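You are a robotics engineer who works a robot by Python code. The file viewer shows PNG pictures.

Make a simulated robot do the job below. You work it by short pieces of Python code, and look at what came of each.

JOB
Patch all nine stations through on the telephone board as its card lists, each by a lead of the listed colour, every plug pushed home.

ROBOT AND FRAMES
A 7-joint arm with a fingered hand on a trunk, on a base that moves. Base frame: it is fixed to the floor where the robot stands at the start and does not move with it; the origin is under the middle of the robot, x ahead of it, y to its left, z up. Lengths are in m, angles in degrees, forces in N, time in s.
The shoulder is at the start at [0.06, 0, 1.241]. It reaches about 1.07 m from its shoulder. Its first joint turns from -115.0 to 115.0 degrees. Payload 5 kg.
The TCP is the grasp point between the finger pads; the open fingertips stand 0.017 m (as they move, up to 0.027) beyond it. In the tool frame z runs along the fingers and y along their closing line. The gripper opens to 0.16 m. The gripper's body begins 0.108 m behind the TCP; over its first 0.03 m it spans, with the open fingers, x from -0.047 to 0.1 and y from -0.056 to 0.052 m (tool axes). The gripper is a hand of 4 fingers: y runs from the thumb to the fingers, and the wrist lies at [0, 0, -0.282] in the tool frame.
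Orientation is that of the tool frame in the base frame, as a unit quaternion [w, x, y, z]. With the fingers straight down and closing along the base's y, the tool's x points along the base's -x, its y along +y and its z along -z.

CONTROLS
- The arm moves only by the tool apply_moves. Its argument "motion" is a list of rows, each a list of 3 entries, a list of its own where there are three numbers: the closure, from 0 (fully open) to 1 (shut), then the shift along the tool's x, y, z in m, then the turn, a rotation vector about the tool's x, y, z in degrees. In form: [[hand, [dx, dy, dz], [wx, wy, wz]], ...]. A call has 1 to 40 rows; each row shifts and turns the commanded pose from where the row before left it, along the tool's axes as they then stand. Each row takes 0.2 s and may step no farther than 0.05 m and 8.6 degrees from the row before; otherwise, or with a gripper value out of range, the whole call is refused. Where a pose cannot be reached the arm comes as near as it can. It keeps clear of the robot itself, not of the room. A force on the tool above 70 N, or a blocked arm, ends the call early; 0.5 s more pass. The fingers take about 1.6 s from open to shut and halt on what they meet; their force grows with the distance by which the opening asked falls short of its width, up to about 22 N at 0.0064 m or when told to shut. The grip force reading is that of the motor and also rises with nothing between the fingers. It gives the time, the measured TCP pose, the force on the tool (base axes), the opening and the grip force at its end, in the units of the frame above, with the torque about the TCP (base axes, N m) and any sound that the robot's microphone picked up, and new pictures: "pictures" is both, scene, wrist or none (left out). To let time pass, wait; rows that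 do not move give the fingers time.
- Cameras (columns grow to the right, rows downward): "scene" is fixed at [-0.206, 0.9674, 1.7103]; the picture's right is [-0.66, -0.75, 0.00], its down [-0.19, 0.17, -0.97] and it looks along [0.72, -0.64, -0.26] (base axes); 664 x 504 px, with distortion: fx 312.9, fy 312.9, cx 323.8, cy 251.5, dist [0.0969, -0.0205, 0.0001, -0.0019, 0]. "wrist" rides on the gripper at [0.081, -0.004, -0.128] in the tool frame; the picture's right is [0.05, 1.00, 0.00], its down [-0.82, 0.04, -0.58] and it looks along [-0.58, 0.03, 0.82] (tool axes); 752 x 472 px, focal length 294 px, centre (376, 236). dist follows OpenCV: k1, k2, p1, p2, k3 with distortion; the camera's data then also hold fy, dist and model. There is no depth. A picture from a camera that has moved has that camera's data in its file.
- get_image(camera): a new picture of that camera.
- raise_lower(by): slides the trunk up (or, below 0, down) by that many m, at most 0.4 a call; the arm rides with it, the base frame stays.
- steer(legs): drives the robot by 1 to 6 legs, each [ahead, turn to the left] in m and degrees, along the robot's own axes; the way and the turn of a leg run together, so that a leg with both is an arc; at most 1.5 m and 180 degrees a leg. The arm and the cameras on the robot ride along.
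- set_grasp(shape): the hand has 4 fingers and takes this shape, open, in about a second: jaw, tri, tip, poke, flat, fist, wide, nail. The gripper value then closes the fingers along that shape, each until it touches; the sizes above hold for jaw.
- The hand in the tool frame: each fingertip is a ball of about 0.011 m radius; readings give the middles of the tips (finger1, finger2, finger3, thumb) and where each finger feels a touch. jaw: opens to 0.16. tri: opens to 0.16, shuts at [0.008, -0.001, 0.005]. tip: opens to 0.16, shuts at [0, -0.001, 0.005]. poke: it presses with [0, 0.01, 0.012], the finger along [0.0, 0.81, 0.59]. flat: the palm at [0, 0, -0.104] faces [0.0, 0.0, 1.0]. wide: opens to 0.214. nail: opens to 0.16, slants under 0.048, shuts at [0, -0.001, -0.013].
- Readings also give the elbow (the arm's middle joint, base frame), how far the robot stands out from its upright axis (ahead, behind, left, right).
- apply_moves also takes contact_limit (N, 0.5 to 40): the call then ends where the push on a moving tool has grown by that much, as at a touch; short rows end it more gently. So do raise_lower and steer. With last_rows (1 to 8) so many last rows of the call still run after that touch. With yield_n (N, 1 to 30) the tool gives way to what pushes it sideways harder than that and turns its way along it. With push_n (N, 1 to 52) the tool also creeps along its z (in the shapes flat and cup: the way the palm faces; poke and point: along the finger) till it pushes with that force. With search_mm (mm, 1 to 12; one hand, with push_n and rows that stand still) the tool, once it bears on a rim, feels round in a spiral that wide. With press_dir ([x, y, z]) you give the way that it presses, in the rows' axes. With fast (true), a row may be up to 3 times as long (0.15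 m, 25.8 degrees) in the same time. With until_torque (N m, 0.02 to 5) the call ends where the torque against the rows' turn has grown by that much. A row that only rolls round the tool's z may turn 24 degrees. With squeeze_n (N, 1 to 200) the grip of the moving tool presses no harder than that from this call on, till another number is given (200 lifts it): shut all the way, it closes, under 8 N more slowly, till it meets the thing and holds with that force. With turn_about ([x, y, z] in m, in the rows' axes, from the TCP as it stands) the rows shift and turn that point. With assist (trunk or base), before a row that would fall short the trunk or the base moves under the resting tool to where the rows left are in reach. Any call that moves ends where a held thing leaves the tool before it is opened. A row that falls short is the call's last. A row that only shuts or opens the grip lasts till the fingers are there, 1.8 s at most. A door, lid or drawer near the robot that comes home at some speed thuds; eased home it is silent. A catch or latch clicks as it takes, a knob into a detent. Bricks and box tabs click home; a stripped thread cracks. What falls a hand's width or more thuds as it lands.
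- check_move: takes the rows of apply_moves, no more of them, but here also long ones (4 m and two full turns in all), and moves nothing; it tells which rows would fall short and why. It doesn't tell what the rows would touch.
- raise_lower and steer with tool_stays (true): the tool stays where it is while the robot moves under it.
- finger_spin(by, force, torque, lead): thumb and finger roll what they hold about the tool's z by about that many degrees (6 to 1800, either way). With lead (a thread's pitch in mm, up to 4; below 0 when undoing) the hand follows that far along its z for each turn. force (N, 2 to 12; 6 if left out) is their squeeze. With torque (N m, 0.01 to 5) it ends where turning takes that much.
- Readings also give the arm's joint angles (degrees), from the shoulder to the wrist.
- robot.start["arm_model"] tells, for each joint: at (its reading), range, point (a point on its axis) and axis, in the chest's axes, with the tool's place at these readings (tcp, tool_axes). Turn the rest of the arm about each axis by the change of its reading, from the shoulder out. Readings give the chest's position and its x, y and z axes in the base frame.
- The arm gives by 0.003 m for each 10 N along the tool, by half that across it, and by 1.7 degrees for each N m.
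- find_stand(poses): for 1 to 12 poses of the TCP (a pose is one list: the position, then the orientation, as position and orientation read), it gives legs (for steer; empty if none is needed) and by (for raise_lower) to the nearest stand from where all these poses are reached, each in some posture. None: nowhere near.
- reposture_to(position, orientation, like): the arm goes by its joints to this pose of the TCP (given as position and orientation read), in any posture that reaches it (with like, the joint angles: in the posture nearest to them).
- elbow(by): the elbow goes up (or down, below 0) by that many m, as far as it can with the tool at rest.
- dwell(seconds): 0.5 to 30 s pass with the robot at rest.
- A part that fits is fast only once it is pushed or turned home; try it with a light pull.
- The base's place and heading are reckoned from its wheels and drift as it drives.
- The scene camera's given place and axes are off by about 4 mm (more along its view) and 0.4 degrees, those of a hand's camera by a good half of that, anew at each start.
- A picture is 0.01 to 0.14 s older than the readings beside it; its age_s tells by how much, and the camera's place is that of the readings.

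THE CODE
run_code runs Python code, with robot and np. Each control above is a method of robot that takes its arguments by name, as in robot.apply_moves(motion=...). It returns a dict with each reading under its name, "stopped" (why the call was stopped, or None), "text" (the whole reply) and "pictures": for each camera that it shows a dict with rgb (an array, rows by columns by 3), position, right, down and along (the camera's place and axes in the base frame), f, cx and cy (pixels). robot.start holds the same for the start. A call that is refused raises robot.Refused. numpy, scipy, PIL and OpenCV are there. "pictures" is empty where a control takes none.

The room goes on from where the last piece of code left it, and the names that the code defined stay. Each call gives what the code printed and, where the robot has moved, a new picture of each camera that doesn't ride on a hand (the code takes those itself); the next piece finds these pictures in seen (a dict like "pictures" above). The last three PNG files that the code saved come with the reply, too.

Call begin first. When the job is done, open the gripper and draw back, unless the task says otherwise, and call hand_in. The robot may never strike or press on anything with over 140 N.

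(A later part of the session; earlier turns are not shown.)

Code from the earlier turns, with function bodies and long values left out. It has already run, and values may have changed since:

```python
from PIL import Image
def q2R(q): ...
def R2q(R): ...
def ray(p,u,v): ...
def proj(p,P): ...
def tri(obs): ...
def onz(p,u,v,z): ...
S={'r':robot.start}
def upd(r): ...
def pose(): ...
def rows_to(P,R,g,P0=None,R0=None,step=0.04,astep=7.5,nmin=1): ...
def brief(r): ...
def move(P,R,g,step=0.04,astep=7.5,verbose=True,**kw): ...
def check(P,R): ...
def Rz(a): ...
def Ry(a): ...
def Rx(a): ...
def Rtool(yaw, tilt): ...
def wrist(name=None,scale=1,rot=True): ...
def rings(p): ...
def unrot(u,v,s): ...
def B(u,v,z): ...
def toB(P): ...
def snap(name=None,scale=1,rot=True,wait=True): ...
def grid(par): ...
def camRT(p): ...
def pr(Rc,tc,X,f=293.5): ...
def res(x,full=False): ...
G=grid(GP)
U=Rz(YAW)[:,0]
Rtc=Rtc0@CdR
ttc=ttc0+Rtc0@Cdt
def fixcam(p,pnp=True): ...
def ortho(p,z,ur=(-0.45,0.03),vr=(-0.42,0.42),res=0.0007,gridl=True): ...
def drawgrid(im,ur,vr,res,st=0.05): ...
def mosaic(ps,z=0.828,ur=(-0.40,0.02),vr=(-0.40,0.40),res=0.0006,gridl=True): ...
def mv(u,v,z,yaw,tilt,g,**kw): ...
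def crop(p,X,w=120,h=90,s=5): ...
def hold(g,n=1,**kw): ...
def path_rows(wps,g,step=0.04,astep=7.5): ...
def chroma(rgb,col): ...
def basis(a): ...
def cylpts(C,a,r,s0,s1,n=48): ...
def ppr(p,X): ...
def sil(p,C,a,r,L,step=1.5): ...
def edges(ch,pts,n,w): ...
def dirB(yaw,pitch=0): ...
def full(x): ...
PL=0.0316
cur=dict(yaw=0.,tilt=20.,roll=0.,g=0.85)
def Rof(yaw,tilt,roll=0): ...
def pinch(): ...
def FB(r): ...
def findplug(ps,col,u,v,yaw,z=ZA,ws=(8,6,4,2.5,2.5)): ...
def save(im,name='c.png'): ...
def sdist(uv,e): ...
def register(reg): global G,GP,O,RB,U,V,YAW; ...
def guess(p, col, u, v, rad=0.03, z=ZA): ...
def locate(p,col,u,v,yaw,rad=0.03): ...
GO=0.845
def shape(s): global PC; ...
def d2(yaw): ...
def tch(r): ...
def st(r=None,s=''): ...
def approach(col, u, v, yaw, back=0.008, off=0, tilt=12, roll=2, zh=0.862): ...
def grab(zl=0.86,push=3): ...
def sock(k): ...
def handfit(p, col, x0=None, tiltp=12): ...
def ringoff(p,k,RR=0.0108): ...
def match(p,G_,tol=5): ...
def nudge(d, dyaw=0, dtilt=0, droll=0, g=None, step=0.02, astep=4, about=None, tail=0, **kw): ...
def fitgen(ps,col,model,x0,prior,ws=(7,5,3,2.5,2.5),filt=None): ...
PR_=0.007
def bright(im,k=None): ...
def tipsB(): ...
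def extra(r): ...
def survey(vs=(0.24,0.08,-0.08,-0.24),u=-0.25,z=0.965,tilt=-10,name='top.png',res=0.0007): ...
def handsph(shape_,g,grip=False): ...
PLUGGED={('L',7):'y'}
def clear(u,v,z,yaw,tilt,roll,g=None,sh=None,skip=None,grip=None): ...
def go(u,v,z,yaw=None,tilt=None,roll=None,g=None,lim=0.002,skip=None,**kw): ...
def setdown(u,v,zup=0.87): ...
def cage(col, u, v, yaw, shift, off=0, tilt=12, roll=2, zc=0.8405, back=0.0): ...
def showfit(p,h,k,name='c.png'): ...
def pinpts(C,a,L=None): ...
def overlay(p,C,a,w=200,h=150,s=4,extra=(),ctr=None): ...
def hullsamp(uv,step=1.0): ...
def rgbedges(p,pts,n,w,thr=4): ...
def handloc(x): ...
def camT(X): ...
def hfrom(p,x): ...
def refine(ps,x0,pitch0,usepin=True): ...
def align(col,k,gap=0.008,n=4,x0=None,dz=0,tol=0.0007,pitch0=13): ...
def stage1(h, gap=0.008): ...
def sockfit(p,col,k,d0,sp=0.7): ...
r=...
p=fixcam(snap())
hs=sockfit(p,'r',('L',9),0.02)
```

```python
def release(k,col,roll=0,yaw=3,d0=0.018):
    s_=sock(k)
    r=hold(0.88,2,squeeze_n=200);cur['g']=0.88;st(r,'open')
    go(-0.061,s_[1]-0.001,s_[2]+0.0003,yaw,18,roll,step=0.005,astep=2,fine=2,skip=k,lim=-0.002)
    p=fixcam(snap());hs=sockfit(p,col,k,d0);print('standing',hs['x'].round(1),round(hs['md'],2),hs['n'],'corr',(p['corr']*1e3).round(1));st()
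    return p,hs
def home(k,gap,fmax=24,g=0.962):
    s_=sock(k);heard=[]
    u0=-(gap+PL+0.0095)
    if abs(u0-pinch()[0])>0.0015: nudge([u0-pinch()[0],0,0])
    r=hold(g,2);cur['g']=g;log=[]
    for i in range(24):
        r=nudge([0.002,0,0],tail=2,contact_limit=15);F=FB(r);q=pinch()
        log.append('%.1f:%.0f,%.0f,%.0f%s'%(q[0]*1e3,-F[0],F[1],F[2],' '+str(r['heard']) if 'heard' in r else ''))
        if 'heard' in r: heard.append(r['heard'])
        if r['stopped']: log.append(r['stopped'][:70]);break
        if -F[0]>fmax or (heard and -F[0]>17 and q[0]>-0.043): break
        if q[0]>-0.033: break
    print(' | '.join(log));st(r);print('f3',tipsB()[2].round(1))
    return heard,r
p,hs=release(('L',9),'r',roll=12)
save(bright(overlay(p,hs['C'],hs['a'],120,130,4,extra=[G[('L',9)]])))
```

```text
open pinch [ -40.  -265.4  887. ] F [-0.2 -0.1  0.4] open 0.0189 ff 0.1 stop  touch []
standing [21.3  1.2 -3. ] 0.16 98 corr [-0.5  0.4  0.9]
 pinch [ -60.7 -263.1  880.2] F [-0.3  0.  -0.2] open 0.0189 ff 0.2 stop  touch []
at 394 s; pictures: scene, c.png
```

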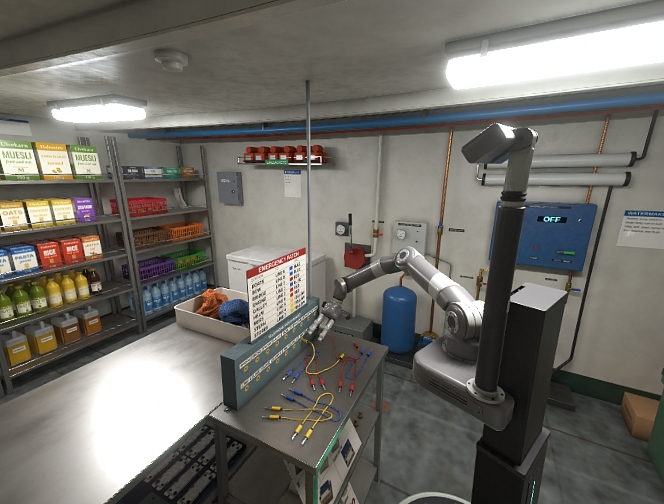

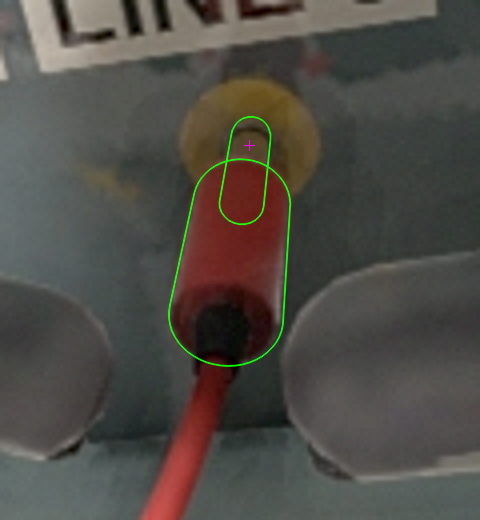

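```python
def sockfit(p,col,k,d0):
    def model(x):
        a=dirB(x[1],0.3);return G[k]-a*(x[0]/1e3+PL/2),a,PR_,PL
    pri=np.array([d0*1e3,0]);Rc,tc=camRT(p);Rt=Rc@Rtc.T;Pt=tc-Rt@ttc
    def filt(p,pts,n):
        ok=np.ones(len(pts),bool)
        for t,rr in ((p['tips'][1],0.0125),(p['tips'][3],0.0145)):
            X=Pt+Rt@np.array(t);uv=ppr(p,X)[0];rad=rr*p['f']/((X-tc)@Rc[:,2])
            ok&=np.linalg.norm(pts-uv,axis=1)>rad+1
        if col=='y':
            uv=ppr(p,G[k])[0];ok&=np.linalg.norm(pts-uv,axis=1)>0.0115*p['f']/((G[k]-tc)@Rc[:,2])+1
        return ok
    x,md,n,dat=fitgen([p],col,model,pri,lambda x:(x-pri)/np.array([10,2]),ws=(8,6,4,2.5,2.5),filt=filt)
    C,a,_,_=model(x);mid=toB(Pt+Rt@np.array([0,0,-0.013]));tail=toB(C-a*(PL/2+0.0095))
    return dict(x=x,md=md,n=n,C=C,a=a,e=tail-mid)
def home(k,hs,fmax=24,g=0.962):
    heard=[];print('centre',(hs['e']*1e3).round(1))
    if np.abs(hs['e']).max()>0.0008: nudge(hs['e'])
    r=hold(g,2);cur['g']=g;log=[]
    for i in range(24):
        r=nudge([0.002,0,0],tail=2,contact_limit=15);F=FB(r);q=pinch()
        log.append('%.1f:%.0f,%.0f,%.0f%s'%(q[0]*1e3,-F[0],F[1],F[2],' '+str(r['heard']) if 'heard' in r else ''))
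        if 'heard' in r: heard.append(r['heard'])
        if r['stopped']: log.append(r['stopped'][:70]);break
        if -F[0]>fmax or (heard and -F[0]>17 and q[0]>-0.043): break
        if q[0]>-0.033: break
    print(' | '.join(log));st(r);print('f3',tipsB()[2].round(1))
    return heard,r
hs=sockfit(p,'r',('L',9),0.018);print(hs['x'],hs['md'],hs['e'])
heard,r=home(('L',9),hs)
p=fixcam(snap());save(bright(overlay(p,G[('L',9)]-U*PL/2,U,120,130,4,extra=[G[('L',9)]])))
```

```text
[18.6343  0.2186] 0.1842702443360963 [ 0.0012 -0.0025 -0.002 ]
centre [ 1.2 -2.5 -2. ]
-56.4:-0,0,0 | -56.0:1,-0,0 | -53.9:2,-0,0 | -52.8:3,0,-0 | -51.1:4,0,0 | -49.5:6,-0,-0 | -48.9:7,-0,-0 | -48.4:10,-1,1 | -47.2:12,-0,1 | -43.5:10,0,0 | -40.3:9,1,0 | -39.9:9,0,1 | -36.7:10,1,1 snap | -35.5:13,1,2 | -35.1:16,2,2 | -34.8:20,1,3
 pinch [ -34.8 -265.6  879.8] F [-20.4   1.1   2.7] open 0.0068 ff 0.1 stop  touch [None, [-3.0, 8.0, -11.0], None, [-3.0, -6.0, -12.0]]
f3 [ -12.4 -143.4  916.6]
at 409 s; pictures: scene, c.png
```

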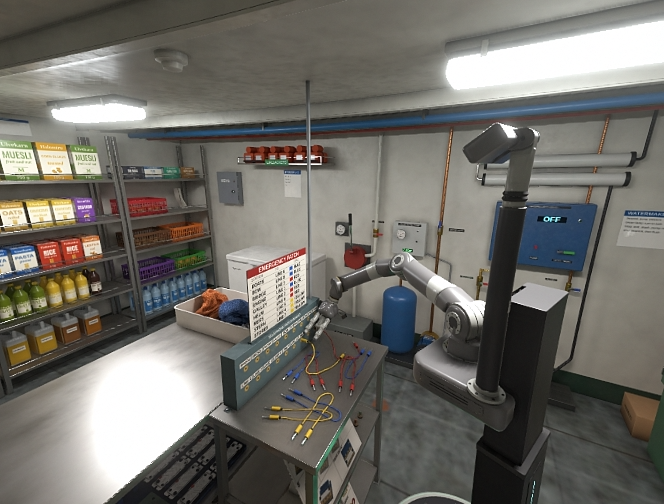

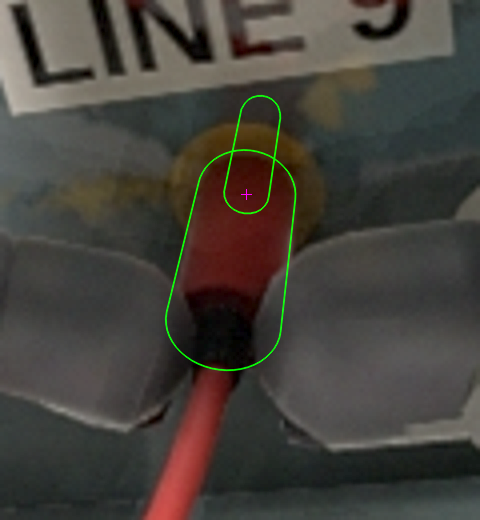

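```python
def leave(k,col):
    s_=sock(k);PLUGGED[k]=col
    r=nudge([-0.012,0,0],step=0.004,tail=1)
    r=hold(0.87,1);cur['g']=0.87
    go(-0.055,s_[1],s_[2]+0.03,step=0.01,skip=k,lim=-0.002)
    go(-0.10,s_[1],s_[2]+0.045,0,15,step=0.02,skip=k)
    p=fixcam(snap(wait=False));hs=sockfit(p,col,k,0.0);print(k,'seat gap mm',hs['x'].round(1),round(hs['md'],2),hs['n'])
    return p,hs
p,hs=leave(('L',9),'r')
go(-0.22,-0.24,0.96,0,0,0)
sv=survey(vs=(-0.24,-0.08,0.08))
```

```text
('L', 9) seat gap mm [ 1.1 -0.1] 0.22 72
at 419 s; pictures: scene, top.png
```

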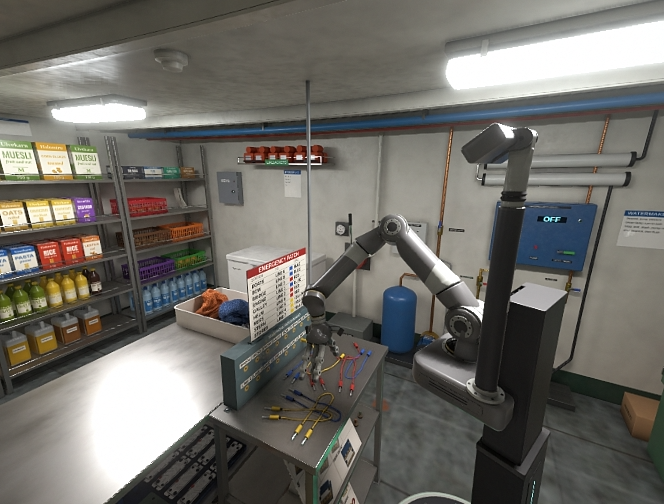

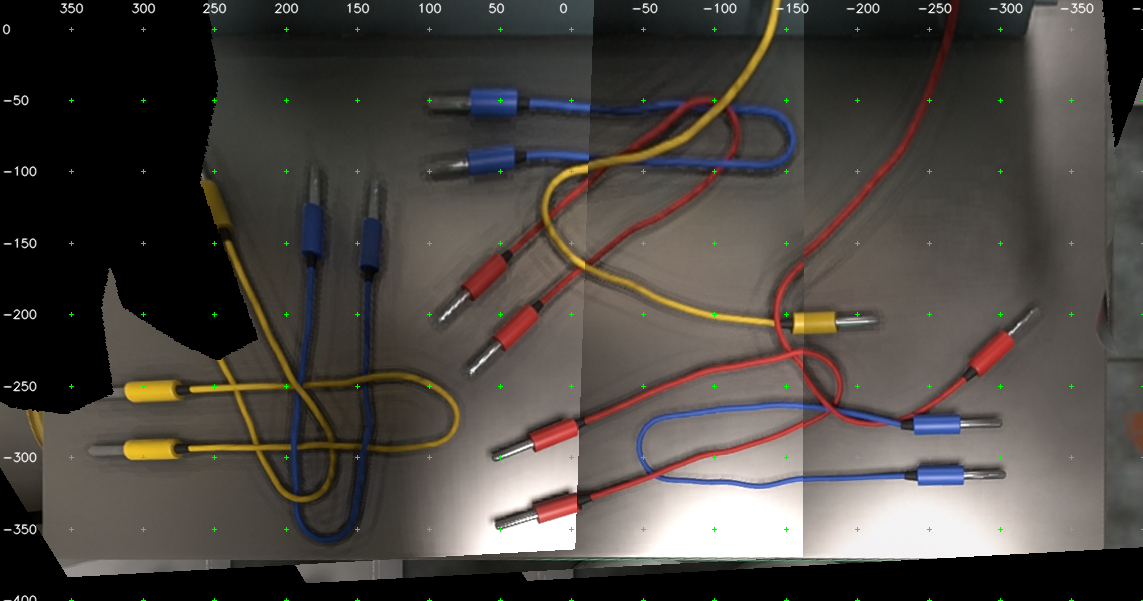

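```python
f=locate(sv[0],'r',-0.228,-0.295,-48);print(f)
go(-0.25,-0.1,0.95,0,0,0,g=GO,step=0.045);go(-0.24,-0.28,0.92,f[2],6,1,step=0.045)
f=approach('r',*f[:3],back=0.003,tilt=6,roll=1)
r=grab(0.856)
go(-0.15,-0.325,0.856,-35,step=0.015);st()
setdown(-0.15,-0.325)
go(-0.28,-0.25,0.89,-88,12,2)
p=fixcam(snap('w.png',1.3))
print(locate(p,'b',-0.277,-0.256,-88),locate(p,'b',-0.312,-0.258,-88))
```

```text
(-0.2282258199059769, -0.2929239505508229, -46.67311801245272, 0.15916585722227122, 100.0)
seen [ -0.2304  -0.2914 -45.5043   0.2584 133.    ]
aerr 0.4 pinch [-232.8 -291.1  832.2] F [-1.  -0.2  1.5] open 0.0249 ff 0.1 stop stopped in row 8: the force on the tool changed by as much a touch [None, [6.0, 16.0, -2.0], None, [8.0, -17.0, -2.0]]
down pinch [-232.8 -291.1  832.2] F [-1.  -0.2  1.5] open 0.0249 ff 0.1 stop stopped in row 8: the force on the tool changed by as much a touch [None, [6.0, 16.0, -2.0], None, [8.0, -17.0, -2.0]]
push pinch [-232.8 -291.1  832.2] F [-0.1  0.1  2.5] open 0.025 ff 0.2 stop  touch [None, [6.0, 16.0, -1.0], None, [7.0, -17.0, -2.0]]
shut pinch [-233.  -291.2  831.9] F [-1.  -0.5  3. ] open 0.0129 ff 0.0 stop  touch [None, [2.0, 7.0, -6.0], None, [4.0, -13.0, -6.0]]
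lift pinch [-232.5 -289.7  855.3] F [-0.2  1.  -0.3] open 0.0082 ff 5.0 stop  touch [None, [0.0, 4.0, -11.0], None, [0.0, -10.0, -10.0]]
 pinch [-151.1 -324.9  855.3] F [-2.1  0.6 -1.6] open 0.0082 ff 5.0 stop  touch [None, [0.0, 4.0, -10.0], None, [1.0, -9.0, -10.0]]
aerr 1.1 pinch [-148.2 -327.   842.4] F [-0.3  0.4  1.5] open 0.0082 ff 4.2 stop stopped in row 5: the force on the tool changed by as much a touch [[31.0, 102.0, 10.0], [0.0, 4.0, -10.0], None, [1.0, -9.0, -10.0]]
set pinch [-148.2 -327.   842.4] F [-0.3  0.4  1.5] open 0.0082 ff 4.2 stop stopped in row 5: the force on the tool changed by as much a touch [[31.0, 102.0, 10.0], [0.0, 4.0, -10.0], None, [1.0, -9.0, -10.0]]
no blob (np.float64(0.03982401340264873), np.float64(-0.315704065877509), np.float64(-0.2653780236747298), np.float64(92.68655598110291))
None (-0.3156478756814296, -0.26178060161899275, -85.77161597235835, 0.15878982154276855, 110.0)
at 442 s; pictures: scene, w.png
```

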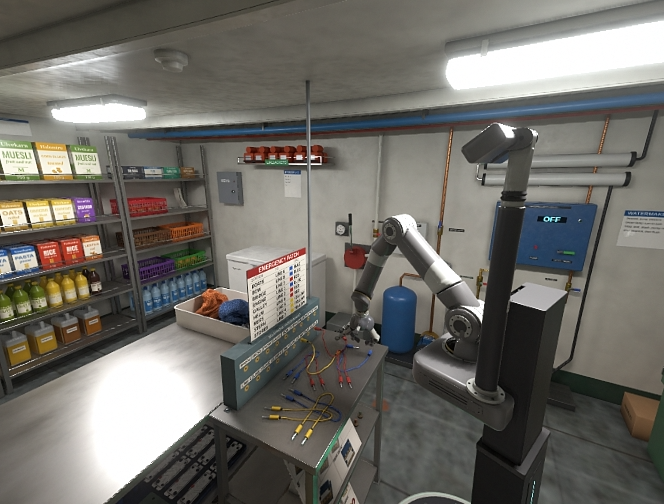

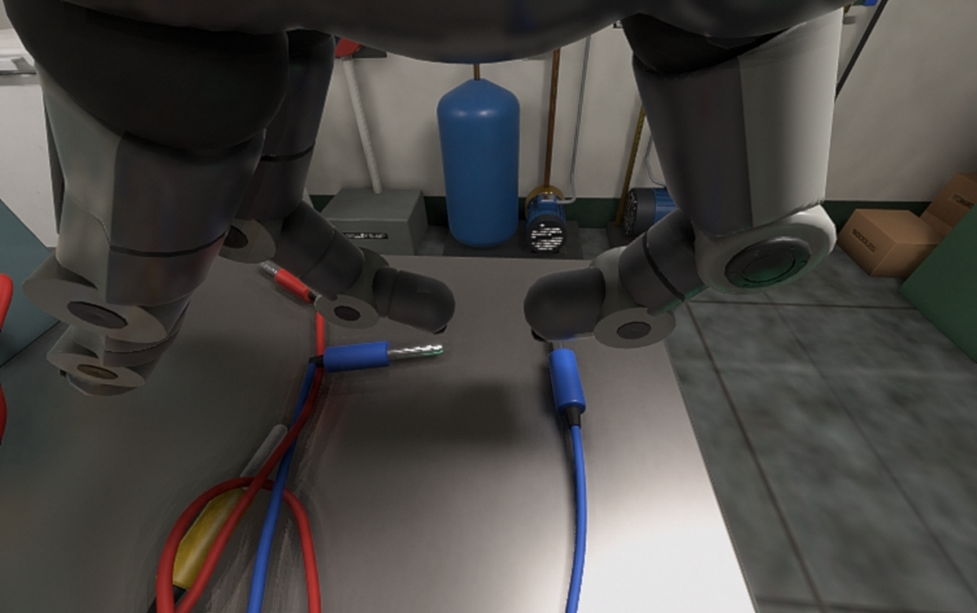

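```python
go(-0.27,-0.25,0.95,0,0,0)
sv=survey(vs=(-0.26,-0.14,0.0),z=0.94,u=-0.22)
save(bright(mosaic(sv,z=0.826,ur=(-0.38,-0.02),vr=(-0.39,0.10),res=0.00045)),'top.png')
```

```text
at 448 s; pictures: scene, top.png
```

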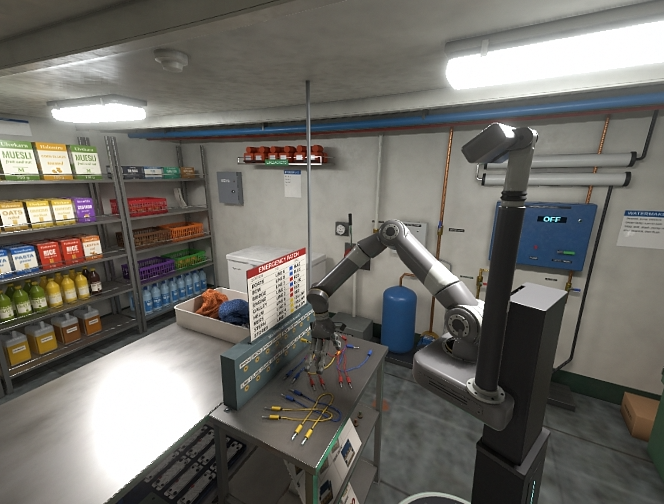

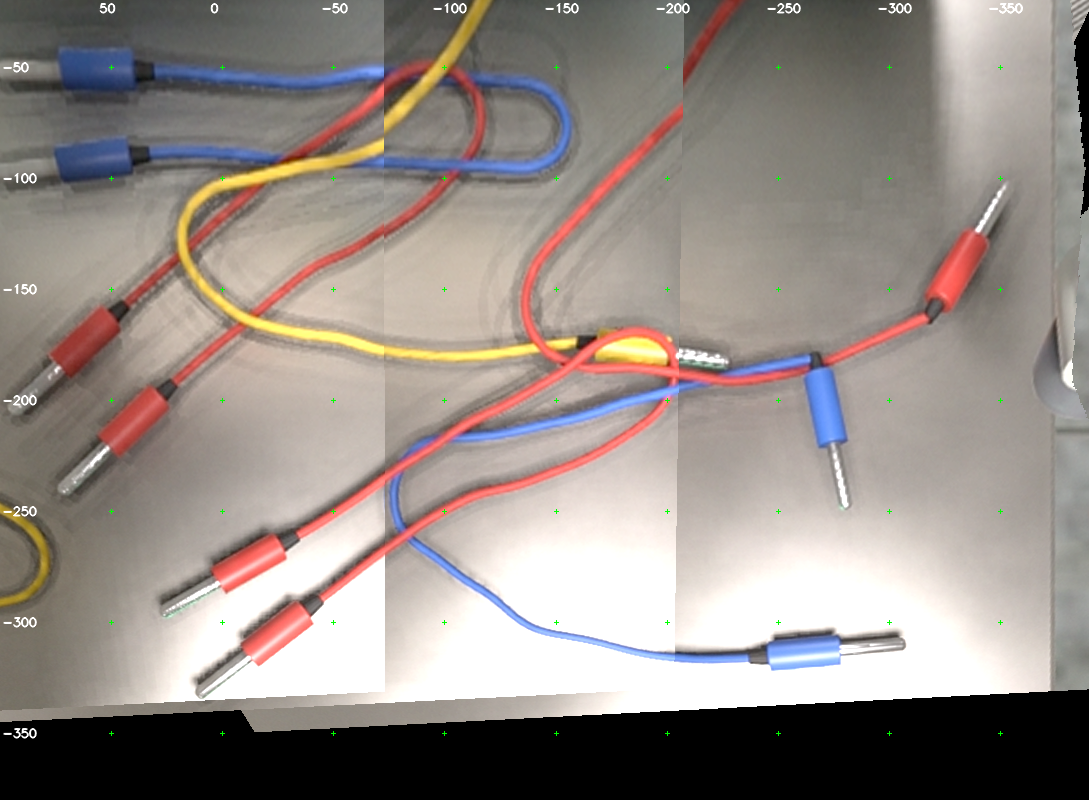

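```python
f2=locate(sv[2],'r',-0.305,-0.025,130,0.015);f1=locate(sv[2],'r',-0.273,-0.012,118,0.015);print(f1,f2)
go(-0.28,-0.02,0.93,0,0,0,g=GO)
go(-0.28,-0.02,0.90,f2[2]-360,0,0)
f=cage('r',*f2[:3],0.03,off=-360,tilt=0,roll=0,zc=0.8395)
go(f1[0],f1[1],0.885,f1[2]-360)
p=fixcam(snap('w.png',1.2));print(locate(p,'r',*f1[:3],0.02),locate(p,'r',*f,0.02))
```

```text
(-0.27299265478434, -0.01156320378081262, 119.53478082124937, 0.11339873313606733, 130.0) (-0.30451747131524604, -0.02420001856688743, 127.81522807535693, 0.15374112813292584, 144.0)
aerr 0.6 pinch [-305.5  -23.2  844.7] F [-0.6 -1.2  1.7] open 0.0246 ff 0.0 stop stopped in row 5: the force on the tool changed by as much a touch [None, None, None, [-0.0, -32.0, -3.0]]
cage pinch [-305.5  -23.2  844.7] F [-0.6 -1.2  1.7] open 0.0246 ff 0.0 stop stopped in row 5: the force on the tool changed by as much a touch [None, None, None, [-0.0, -32.0, -3.0]]
moved pinch [-332.7  -46.4  846.1] F [-0.8  0.5  1.6] open 0.0247 ff 0.0 stop  touch [None, None, None, [0.0, -26.0, -1.0]]
no blob (np.float64(0.025682816427210264), np.float64(-0.31157971450651645), np.float64(-0.023900706999680818), np.float64(123.52178148140415))
(-0.2740652735261757, -0.010315951278536286, 119.6491590393233, 0.15470750031023783, 130.0) None
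at 467 s; pictures: scene, w.png
```

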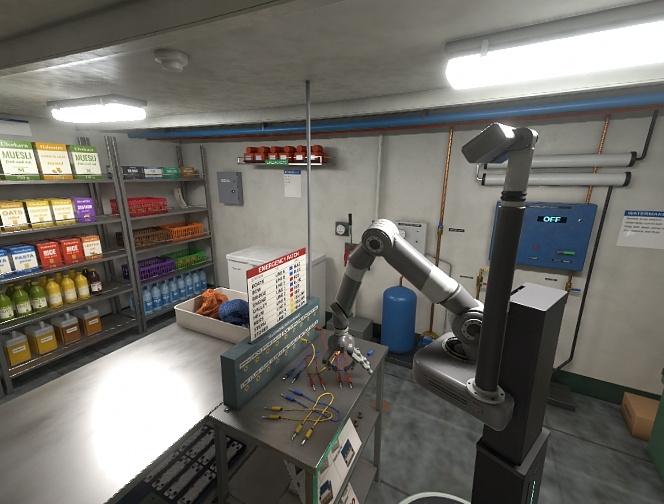

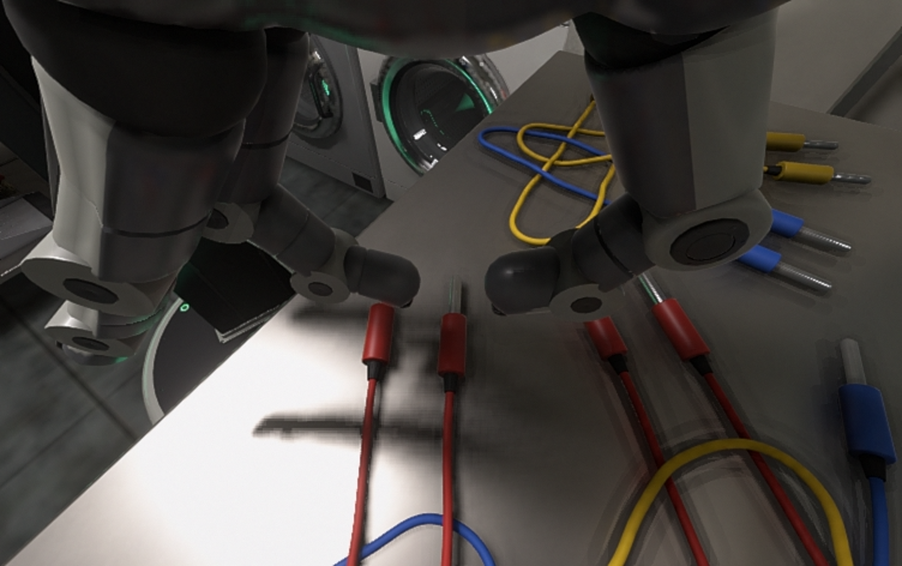

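```python
def cage(col,u,v,yaw,shift,off=0,tilt=0,roll=0,back=0.0,along=0.0):
    q=np.array([u,v])-d2(yaw)*back;GT=0.865
    if S['r']['shape']!='tip':
        shape('tip')
    hold(GT);cur['g']=GT
    go(*q,0.865,yaw+off,tilt,roll,fine=1)
    p=fixcam(snap());f=locate(p,col,u,v,yaw,0.02) or (u,v,yaw)
    q=np.array(f[:2])-d2(f[2])*back
    go(*q,0.852,f[2]+off,fine=2)
    r=go(*q,0.8358,step=0.003,contact_limit=3);st(r,'cage')
    z=max(0.8358,pinch()[2]+(0.0007 if r['stopped'] else 0))
    q2=q+d2(f[2]+90)*(shift+np.sign(shift)*0.003)
    r=go(*q2,z,step=0.004,contact_limit=5);st(r,'moved')
    q3=q+d2(f[2]+90)*shift
    go(*q3,0.885,step=0.012)
    return (*(np.array(f[:2])+d2(f[2]+90)*shift),f[2])
def nail():
    if S['r']['shape']!='nail': shape('nail')
    hold(GO);cur['g']=GO
go(-0.29,-0.02,0.905)
f=cage('r',-0.3115,-0.024,123.5,0.03,off=-360)
nail()
go(f1[0],f1[1],0.885,f1[2]-360)
p=fixcam(snap('w.png',1.2));print(locate(p,'r',*f1[:3],0.02),locate(p,'r',*f,0.02))
```

```text
cage pinch [-307.5  -26.   835.8] F [ 0.1 -0.1  0.2] open 0.022 ff 0.1 stop  touch []
moved pinch [-337.7  -42.6  838.5] F [0.8 0.4 0.7] open 0.0196 ff 0.2 stop  touch [None, None, None, [2.0, -14.0, 11.0]]
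(-0.2714631606129698, -0.008514372766318473, 119.63157513546555, 0.10571173205985873, 130.0) (-0.3294280998246208, -0.037336010202542035, 129.90326232017077, 0.1318269399666292, 116.0)
at 490 s; pictures: scene, w.png
```

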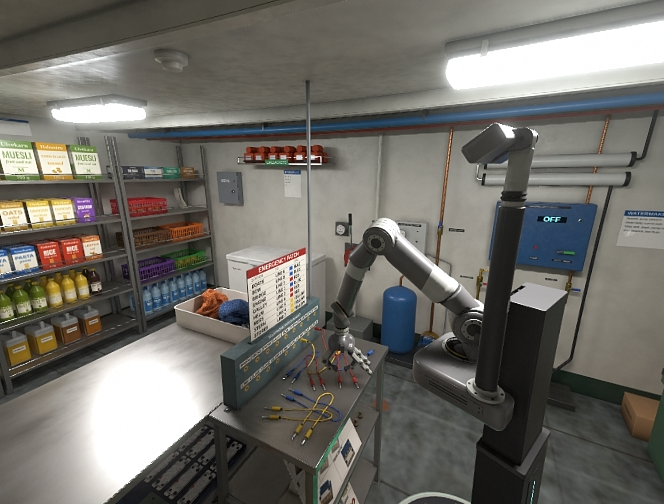

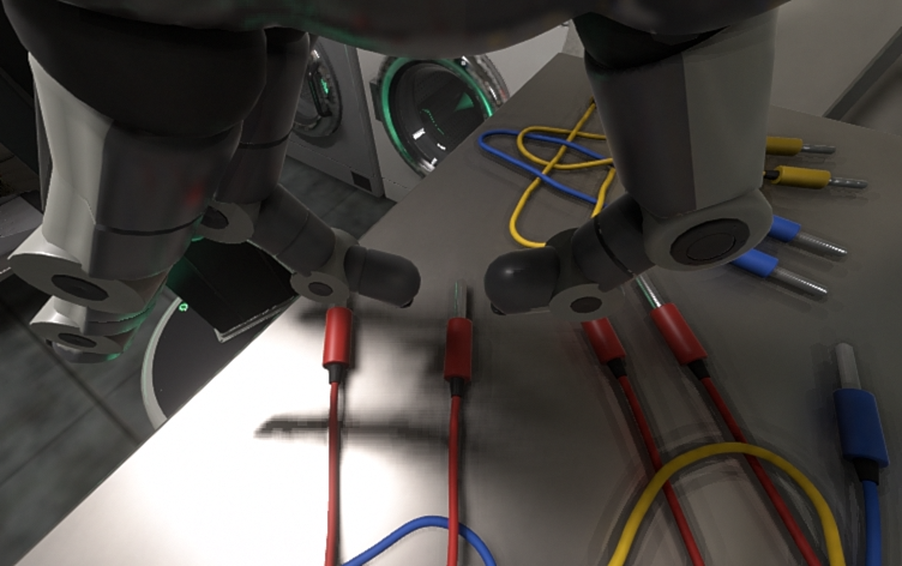

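```python
f=approach('r',-0.2715,-0.0085,119.6,back=0.004,off=-360,tilt=0,roll=0)
r=grab(0.87)
r=hold(1.0,2,squeeze_n=10)
for (u,v,z) in [(-0.25,-0.04,0.93),(-0.21,-0.10,0.98),(-0.16,-0.2,1.0),(-0.14,-0.25,1.03)]:
    r=go(u,v,z,step=0.015,contact_limit=3);st(r)
    if r['stopped']: break
def scrop(name='s.png',box=(270,270,400,420),s=6):
    s_=robot.get_image(camera='scene')['pictures']['scene']
    im=Image.fromarray(bright(s_['rgb'])).crop(box);im.resize((im.width*s,im.height*s),Image.BICUBIC).save(name)
scrop()
p=fixcam(snap('w.png',1.2))
```

```text
seen [ -0.2708  -0.0104 119.6942   0.1021 139.    ]
aerr 0.3 pinch [-267.4  -13.2  832.2] F [-0.5 -0.   2.1] open 0.0252 ff 0.0 stop stopped in row 8: the force on the tool changed by as much a touch [None, [-2.0, 18.0, -2.0], None, [-0.0, -25.0, -2.0]]
down pinch [-267.4  -13.2  832.2] F [-0.5 -0.   2.1] open 0.0252 ff 0.0 stop stopped in row 8: the force on the tool changed by as much a touch [None, [-2.0, 18.0, -2.0], None, [-0.0, -25.0, -2.0]]
push pinch [-267.3  -13.2  832.1] F [-0.2  0.2  1.9] open 0.025 ff 0.1 stop  touch [None, [-3.0, 17.0, -2.0], None, [0.0, -24.0, -2.0]]
shut pinch [-266.9  -13.   832. ] F [ 0.8 -0.5  2.8] open 0.0139 ff 0.1 stop  touch [None, [0.0, 11.0, -6.0], None, [-0.0, -19.0, -2.0]]
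lift pinch [-266.9  -13.9  869.1] F [0.  0.  0.4] open 0.0001 ff 5.9 stop  touch []
 pinch [-252.1  -39.4  929. ] F [-0.6  1.2 -1. ] open 0.0001 ff 10.0 stop  touch []
 pinch [-207.3  -99.2  980.2] F [ 0.7 -0.1  0.6] open 0.0001 ff 9.6 stop  touch []
 pinch [-162.8 -200.6  998.2] F [-0.1  0.   1.1] open 0.0001 ff 9.7 stop  touch []
 pinch [-136.7 -247.3 1032.9] F [-0.8  0.3 -0.1] open 0.0001 ff 9.4 stop  touch []
at 515 s; pictures: scene, s.png, w.png
```

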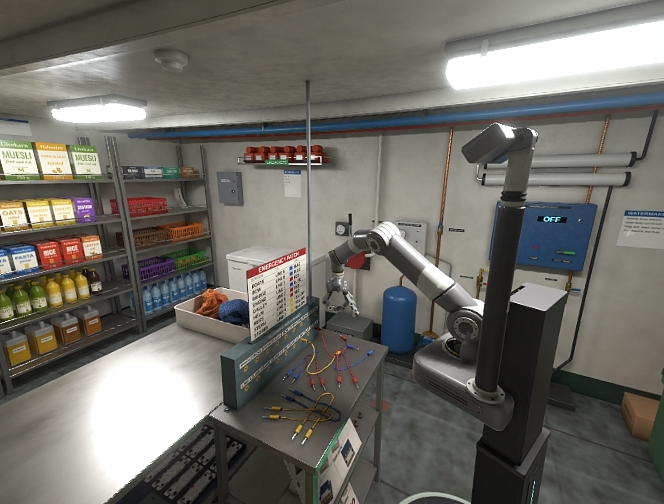

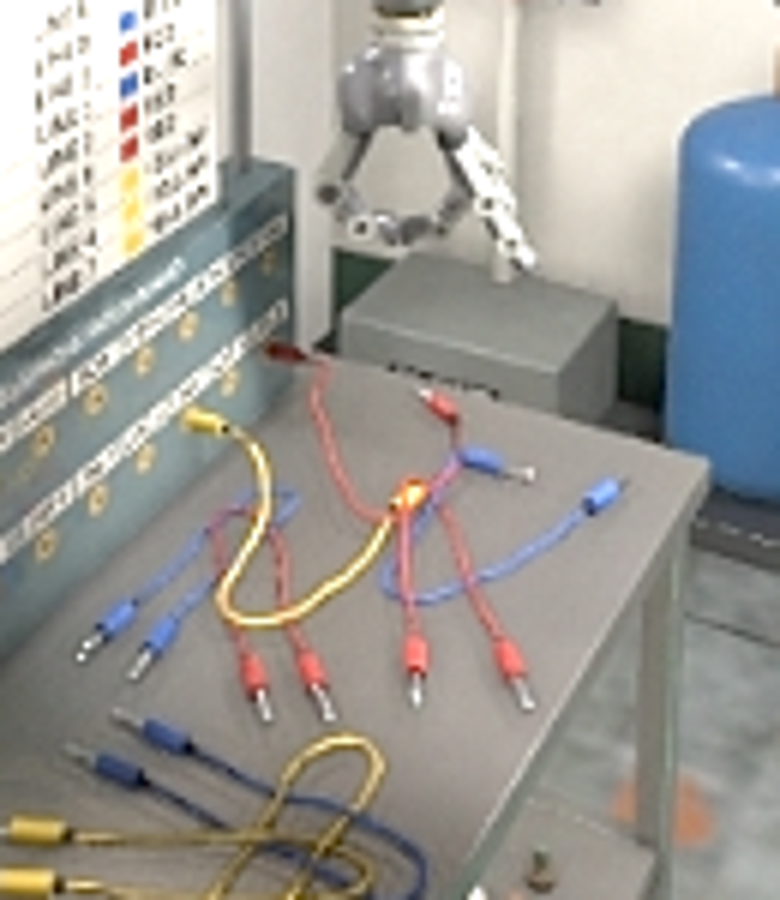

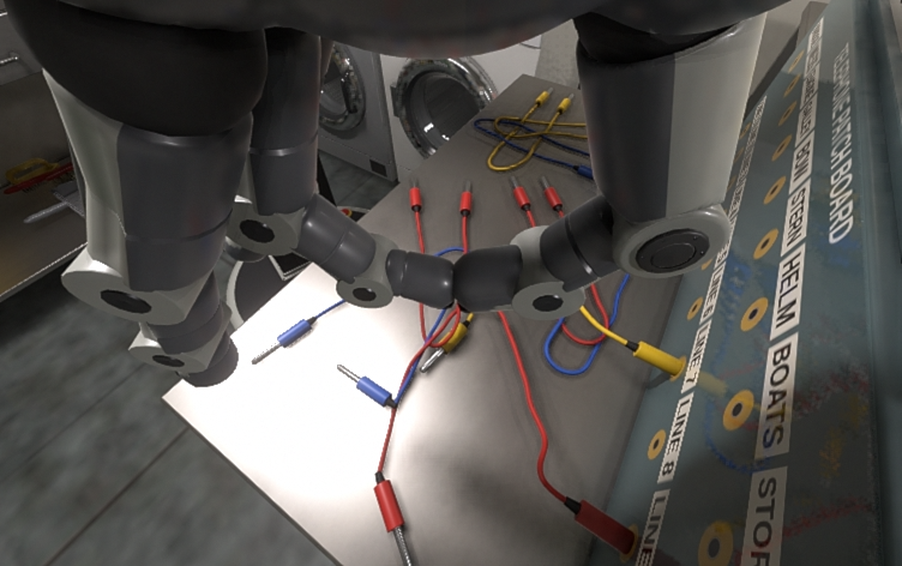

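```python
def held(r=None):
    r=r or S['r'];return 0.0025<r['opening']<0.013 and r['finger_force']>2
def grab(zl=0.86,push=3):
    r=hold(GO,4,push_n=push)
    r=hold(1.0,1,push_n=push,squeeze_n=5);cur['g']=1.0
    for i in range(5):
        if r['finger_force']>4: break
        r=hold(1.0,2,push_n=push)
    st(r,'shut')
    u,v,z=pinch()
    r=go(u,v,zl,step=0.008);st(r,'lift')
    if not held(r): raise RuntimeError('not held')
    return r
hold(GO);cur['g']=GO
go(-0.26,-0.02,0.92,step=0.045)
f=approach('r',-0.2715,-0.0085,119.6,back=0.004,off=-360,tilt=0,roll=0)
r=grab(0.87)
r=hold(1.0,2,squeeze_n=10)
for (u,v,z) in [(-0.25,-0.04,0.93),(-0.21,-0.10,0.98),(-0.16,-0.2,1.0),(-0.14,-0.25,1.03)]:
    r=go(u,v,z,step=0.015,contact_limit=3);st(r)
    if r['stopped'] or not held(): break
scrop(s=5)
p=fixcam(snap('w.png',1.2))
```

```text
seen [ -0.2684  -0.0098 117.9577   0.1474 138.    ]
aerr 0.3 pinch [-267.  -14.  831.] F [0.5 0.5 2. ] open 0.0249 ff 0.1 stop stopped in row 7: the force on the tool changed by as much a touch [None, [-1.0, 21.0, -2.0], None, [0.0, -25.0, -1.0]]
down pinch [-267.  -14.  831.] F [0.5 0.5 2. ] open 0.0249 ff 0.1 stop stopped in row 7: the force on the tool changed by as much a touch [None, [-1.0, 21.0, -2.0], None, [0.0, -25.0, -1.0]]
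shut pinch [-267.8  -16.2  831.4] F [-0.9 -0.2  3. ] open 0.0089 ff 5.6 stop  touch [[30.0, 119.0, -1.0], [-0.0, 5.0, -10.0], [-27.0, 106.0, -1.0], [0.0, -9.0, -10.0]]
lift pinch [-266.9  -14.7  868.2] F [-0.4  0.6 -1.4] open 0.0081 ff 4.9 stop  touch [None, [-0.0, 5.0, -10.0], None, [0.0, -8.0, -11.0]]
 pinch [-250.6  -41.   930.3] F [ 0.8 -0.3 -0.6] open 0.0075 ff 9.8 stop  touch [None, [1.0, 5.0, -10.0], None, [0.0, -8.0, -10.0]]
 pinch [-210.5  -99.   980.8] F [ 0.2 -0.7 -0.2] open 0.0075 ff 10.2 stop  touch [None, [0.0, 5.0, -10.0], None, [-0.0, -8.0, -11.0]]
 pinch [-157.4 -199.8 1000.2] F [ 0.1  0.8 -0.8] open 0.0075 ff 10.1 stop  touch [None, [0.0, 5.0, -10.0], None, [0.0, -8.0, -10.0]]
 pinch [-141.9 -247.5 1031.1] F [-1.   0.6 -0.9] open 0.0075 ff 9.6 stop  touch [None, [-0.0, 5.0, -11.0], None, [0.0, -8.0, -11.0]]
at 544 s; pictures: scene, s.png, w.png
```

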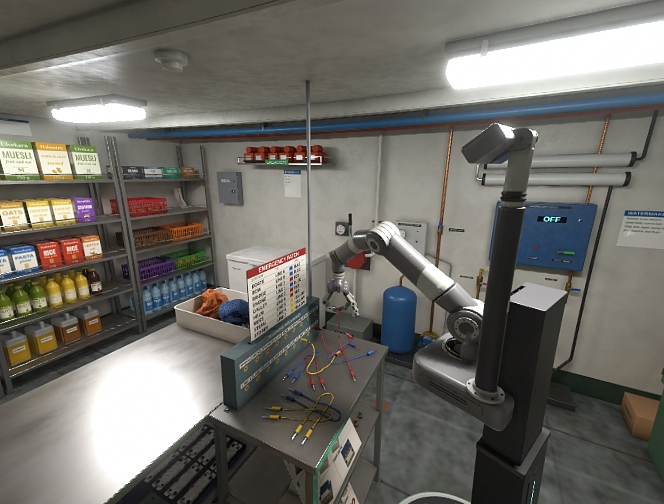

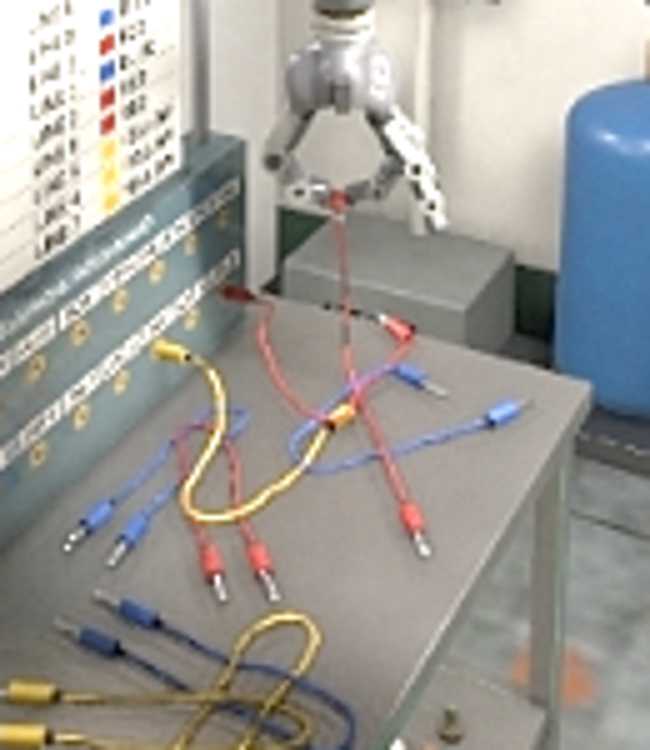

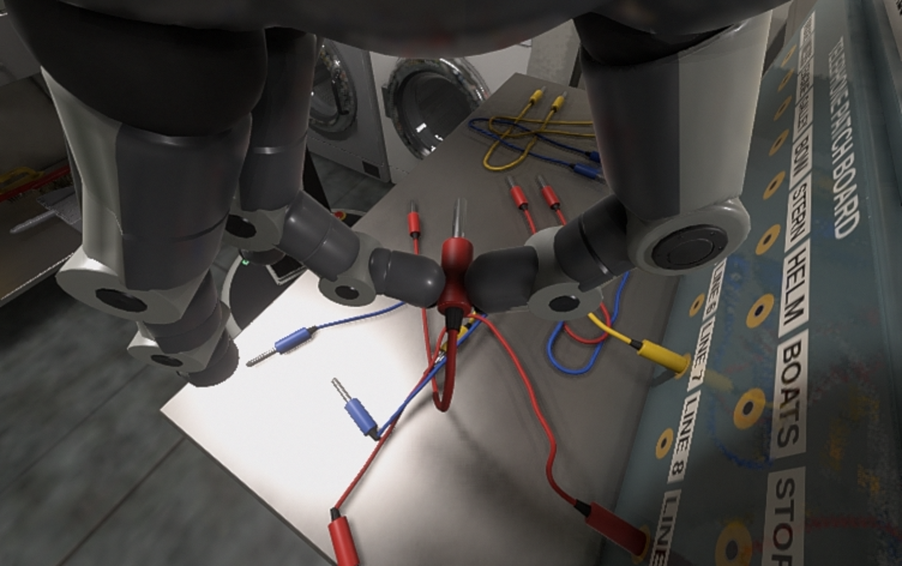

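```python
ims=[]
def sc(box=(280,240,400,400),s=4):
    s_=robot.get_image(camera='scene')['pictures']['scene']
    im=Image.fromarray(s_['rgb']).crop(box);return np.array(im.resize((im.width*s,im.height*s),Image.BICUBIC))
for (u,v,z) in [(-0.14,-0.26,1.09),(-0.14,-0.26,1.15),(-0.14,-0.26,1.20)]:
    r=go(u,v,z,step=0.015,contact_limit=3);st(r);ims.append(sc())
    if r['stopped'] or not held(): break
save(np.hstack(ims),'s.png')
p=fixcam(snap('w.png',1.2));st()
```

```text
pinch [-140.3 -260.7 1091.2] F [-1.1  0.2 -0.9] open 0.0067 ff 9.4 stop  touch [None, [-0.0, 5.0, -8.0], None, [-0.0, -9.0, -11.0]]
 pinch [-141.3 -262.6 1146.8] F [ 0.5 -0.6 -0.3] open 0.0067 ff 10.0 stop  touch [None, [0.0, 5.0, -10.0], None, [0.0, -8.0, -11.0]]
 pinch [-139.1 -257.7 1203.5] F [-0.2  0.2 -0.8] open 0.0067 ff 9.8 stop  touch [None, [-0.0, 5.0, -9.0], None, [-0.0, -8.0, -11.0]]
 pinch [-139. -258. 1203.] F [ 0.4  0.2 -0.6] open 0.0067 ff 9.7 stop  touch [None, [0.0, 5.0, -10.0], None, [-0.0, -8.0, -11.0]]
at 553 s; pictures: scene, s.png, w.png
```

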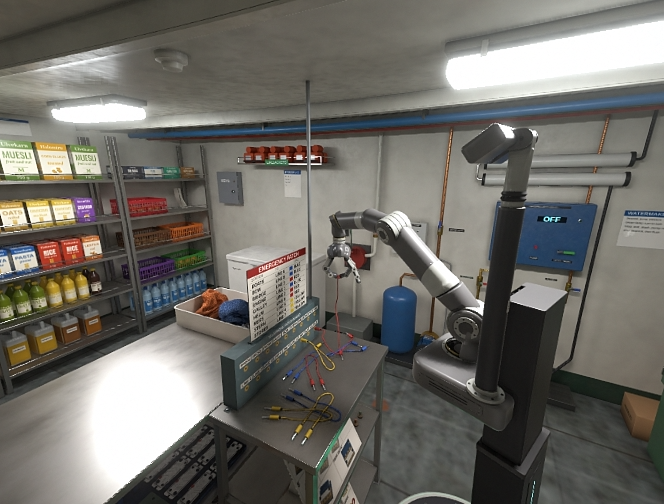

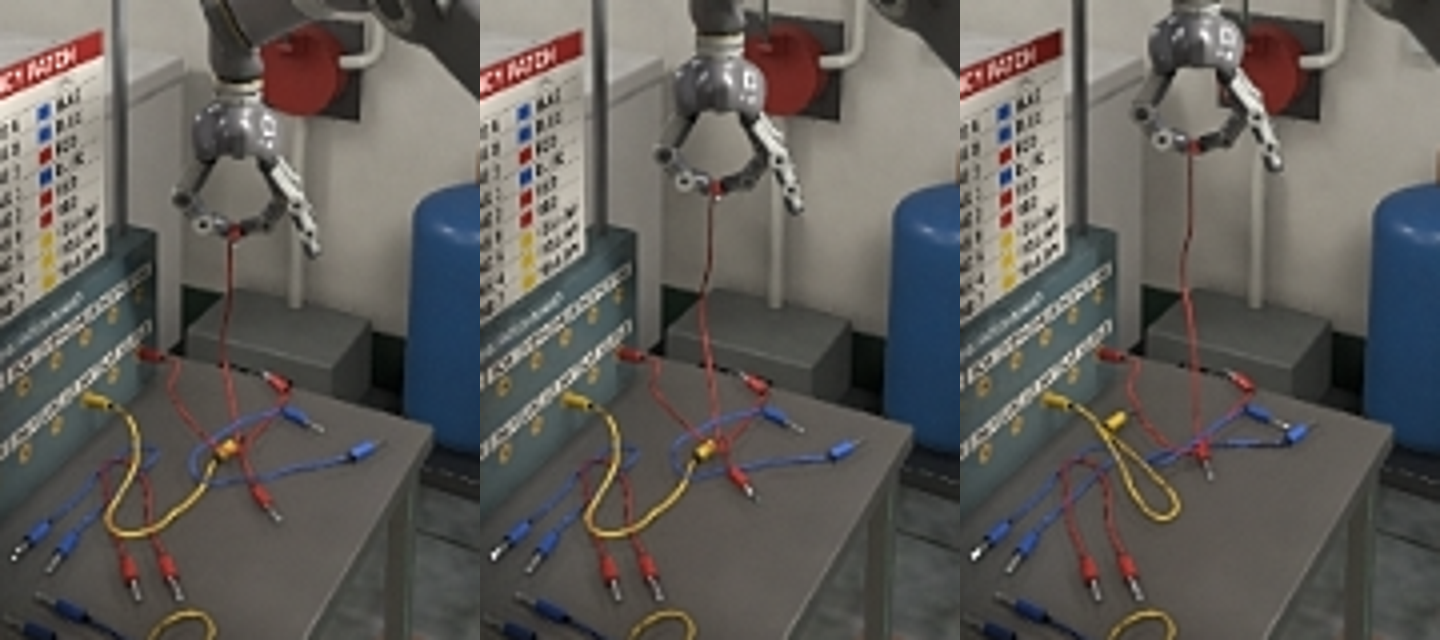

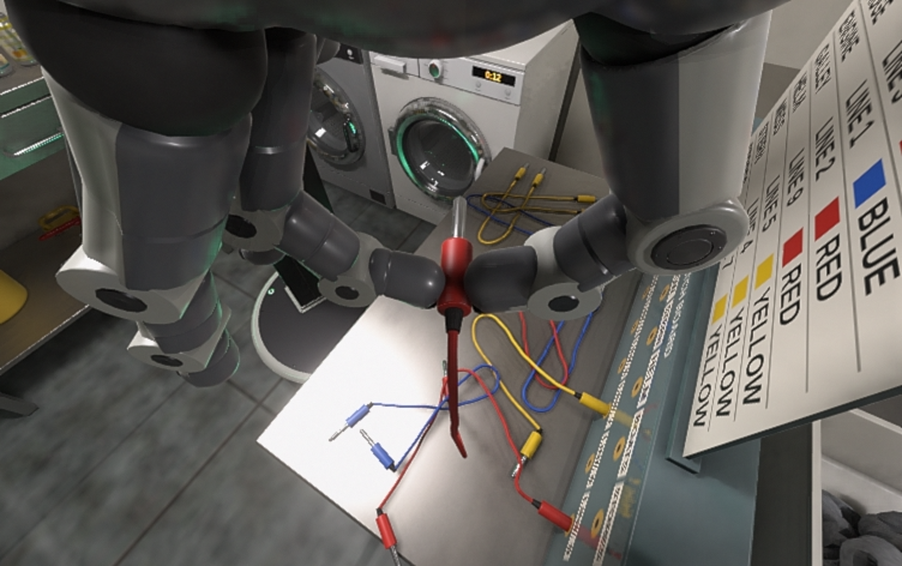

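```python
ims=[]
for (u,v,z) in [(-0.14,-0.26,1.24),(-0.145,-0.25,1.28),(-0.15,-0.24,1.32)]:
    r=go(u,v,z,step=0.012,contact_limit=3);st(r);ims.append(sc())
    if r['stopped'] or not held(): break
save(np.hstack(ims),'s.png');print(S['r']['joint angles'])
```

```text
pinch [-140.3 -259.5 1237.4] F [-0.4  0.  -1.3] open 0.0064 ff 9.7 stop  touch [None, [4.0, 5.0, -5.0], None, [2.0, -8.0, -6.0]]
 pinch [-145.2 -251.6 1280.4] F [-0.1 -0.1 -1.2] open 0.0064 ff 9.6 stop  touch [None, [3.0, 5.0, -6.0], None, [2.0, -8.0, -6.0]]
 pinch [-149.4 -239.2 1321.1] F [-0.9  0.1 -0.2] open 0.0064 ff 9.5 stop  touch [None, [4.0, 5.0, -6.0], None, [2.0, -8.0, -6.0]]
[-13.8, 37.5, -35.1, 53.4, -17.8, 115.5, 79.6]
at 560 s; pictures: scene, s.png
```

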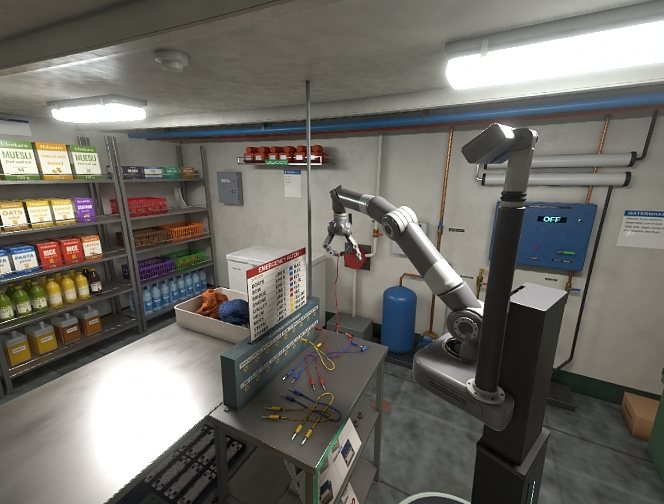

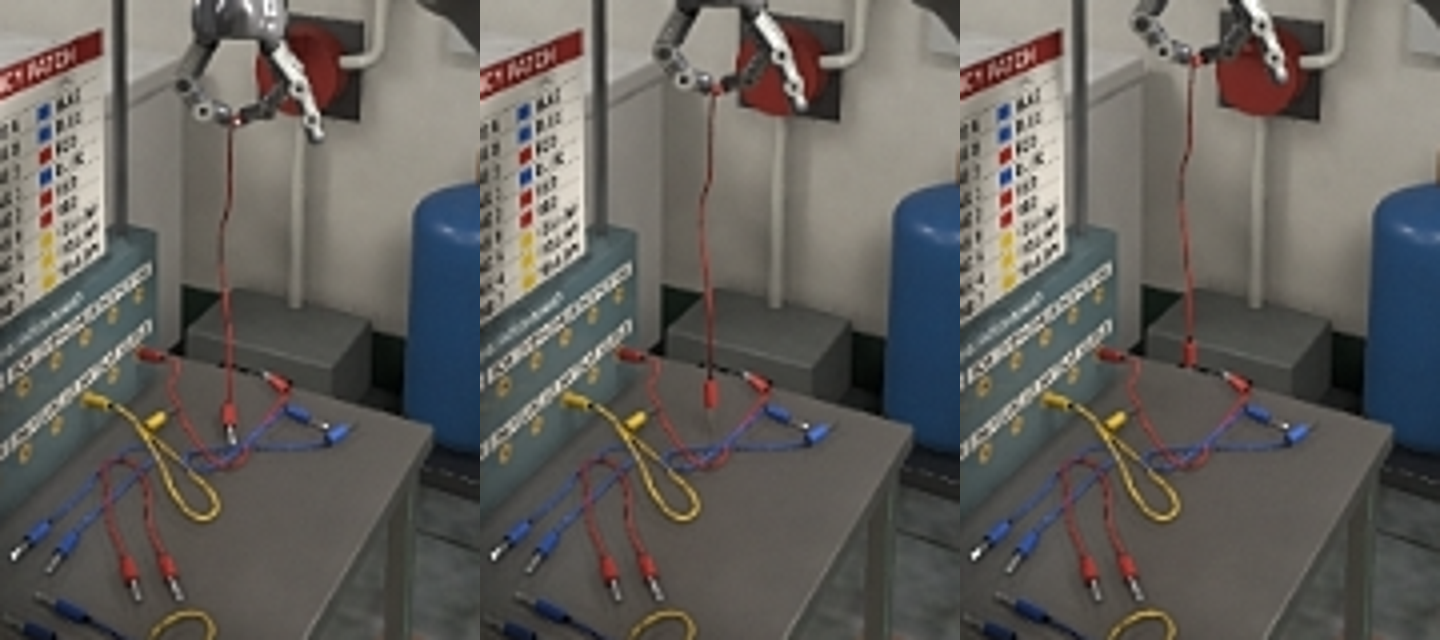

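```python
go(-0.25,-0.19,1.31,step=0.012)
go(-0.262,-0.185,1.30,-90,astep=5);st()
upd(robot.dwell(seconds=3));ims=[sc()]
for (u,v,z) in [(-0.262,-0.18,1.255),(-0.262,-0.10,1.19),(-0.262,0.03,1.04)]:
    r=go(u,v,z,step=0.01)
    if r['stopped'] or not held(): break
st();ims.append(sc())
for (u,v,z) in [(-0.30,0.04,0.99),(-0.325,0.0,0.95),(-0.322,-0.11,0.87)]:
    r=go(u,v,z,step=0.01)
    if r['stopped'] or not held(): break
st();ims.append(sc())
save(np.hstack(ims),'s.png')
p=fixcam(snap('w.png',1.2))
```

```text
pinch [-262.2 -184.2 1297.4] F [-0.3  0.1  0.1] open 0.0053 ff 10.4 stop  touch [None, [2.0, 5.0, -6.0], None, [3.0, -8.0, -4.0]]
 pinch [-261.6   31.  1040. ] F [-0.1  0.1 -0.9] open 0.0054 ff 10.0 stop  touch [None, [3.0, 5.0, -5.0], None, [3.0, -8.0, -4.0]]
 pinch [-321.5 -109.1  870.4] F [-0.7  0.1 -0.1] open 0.0054 ff 10.5 stop  touch [None, [3.0, 5.0, -5.0], None, [2.0, -8.0, -5.0]]
at 590 s; pictures: scene, s.png, w.png
```

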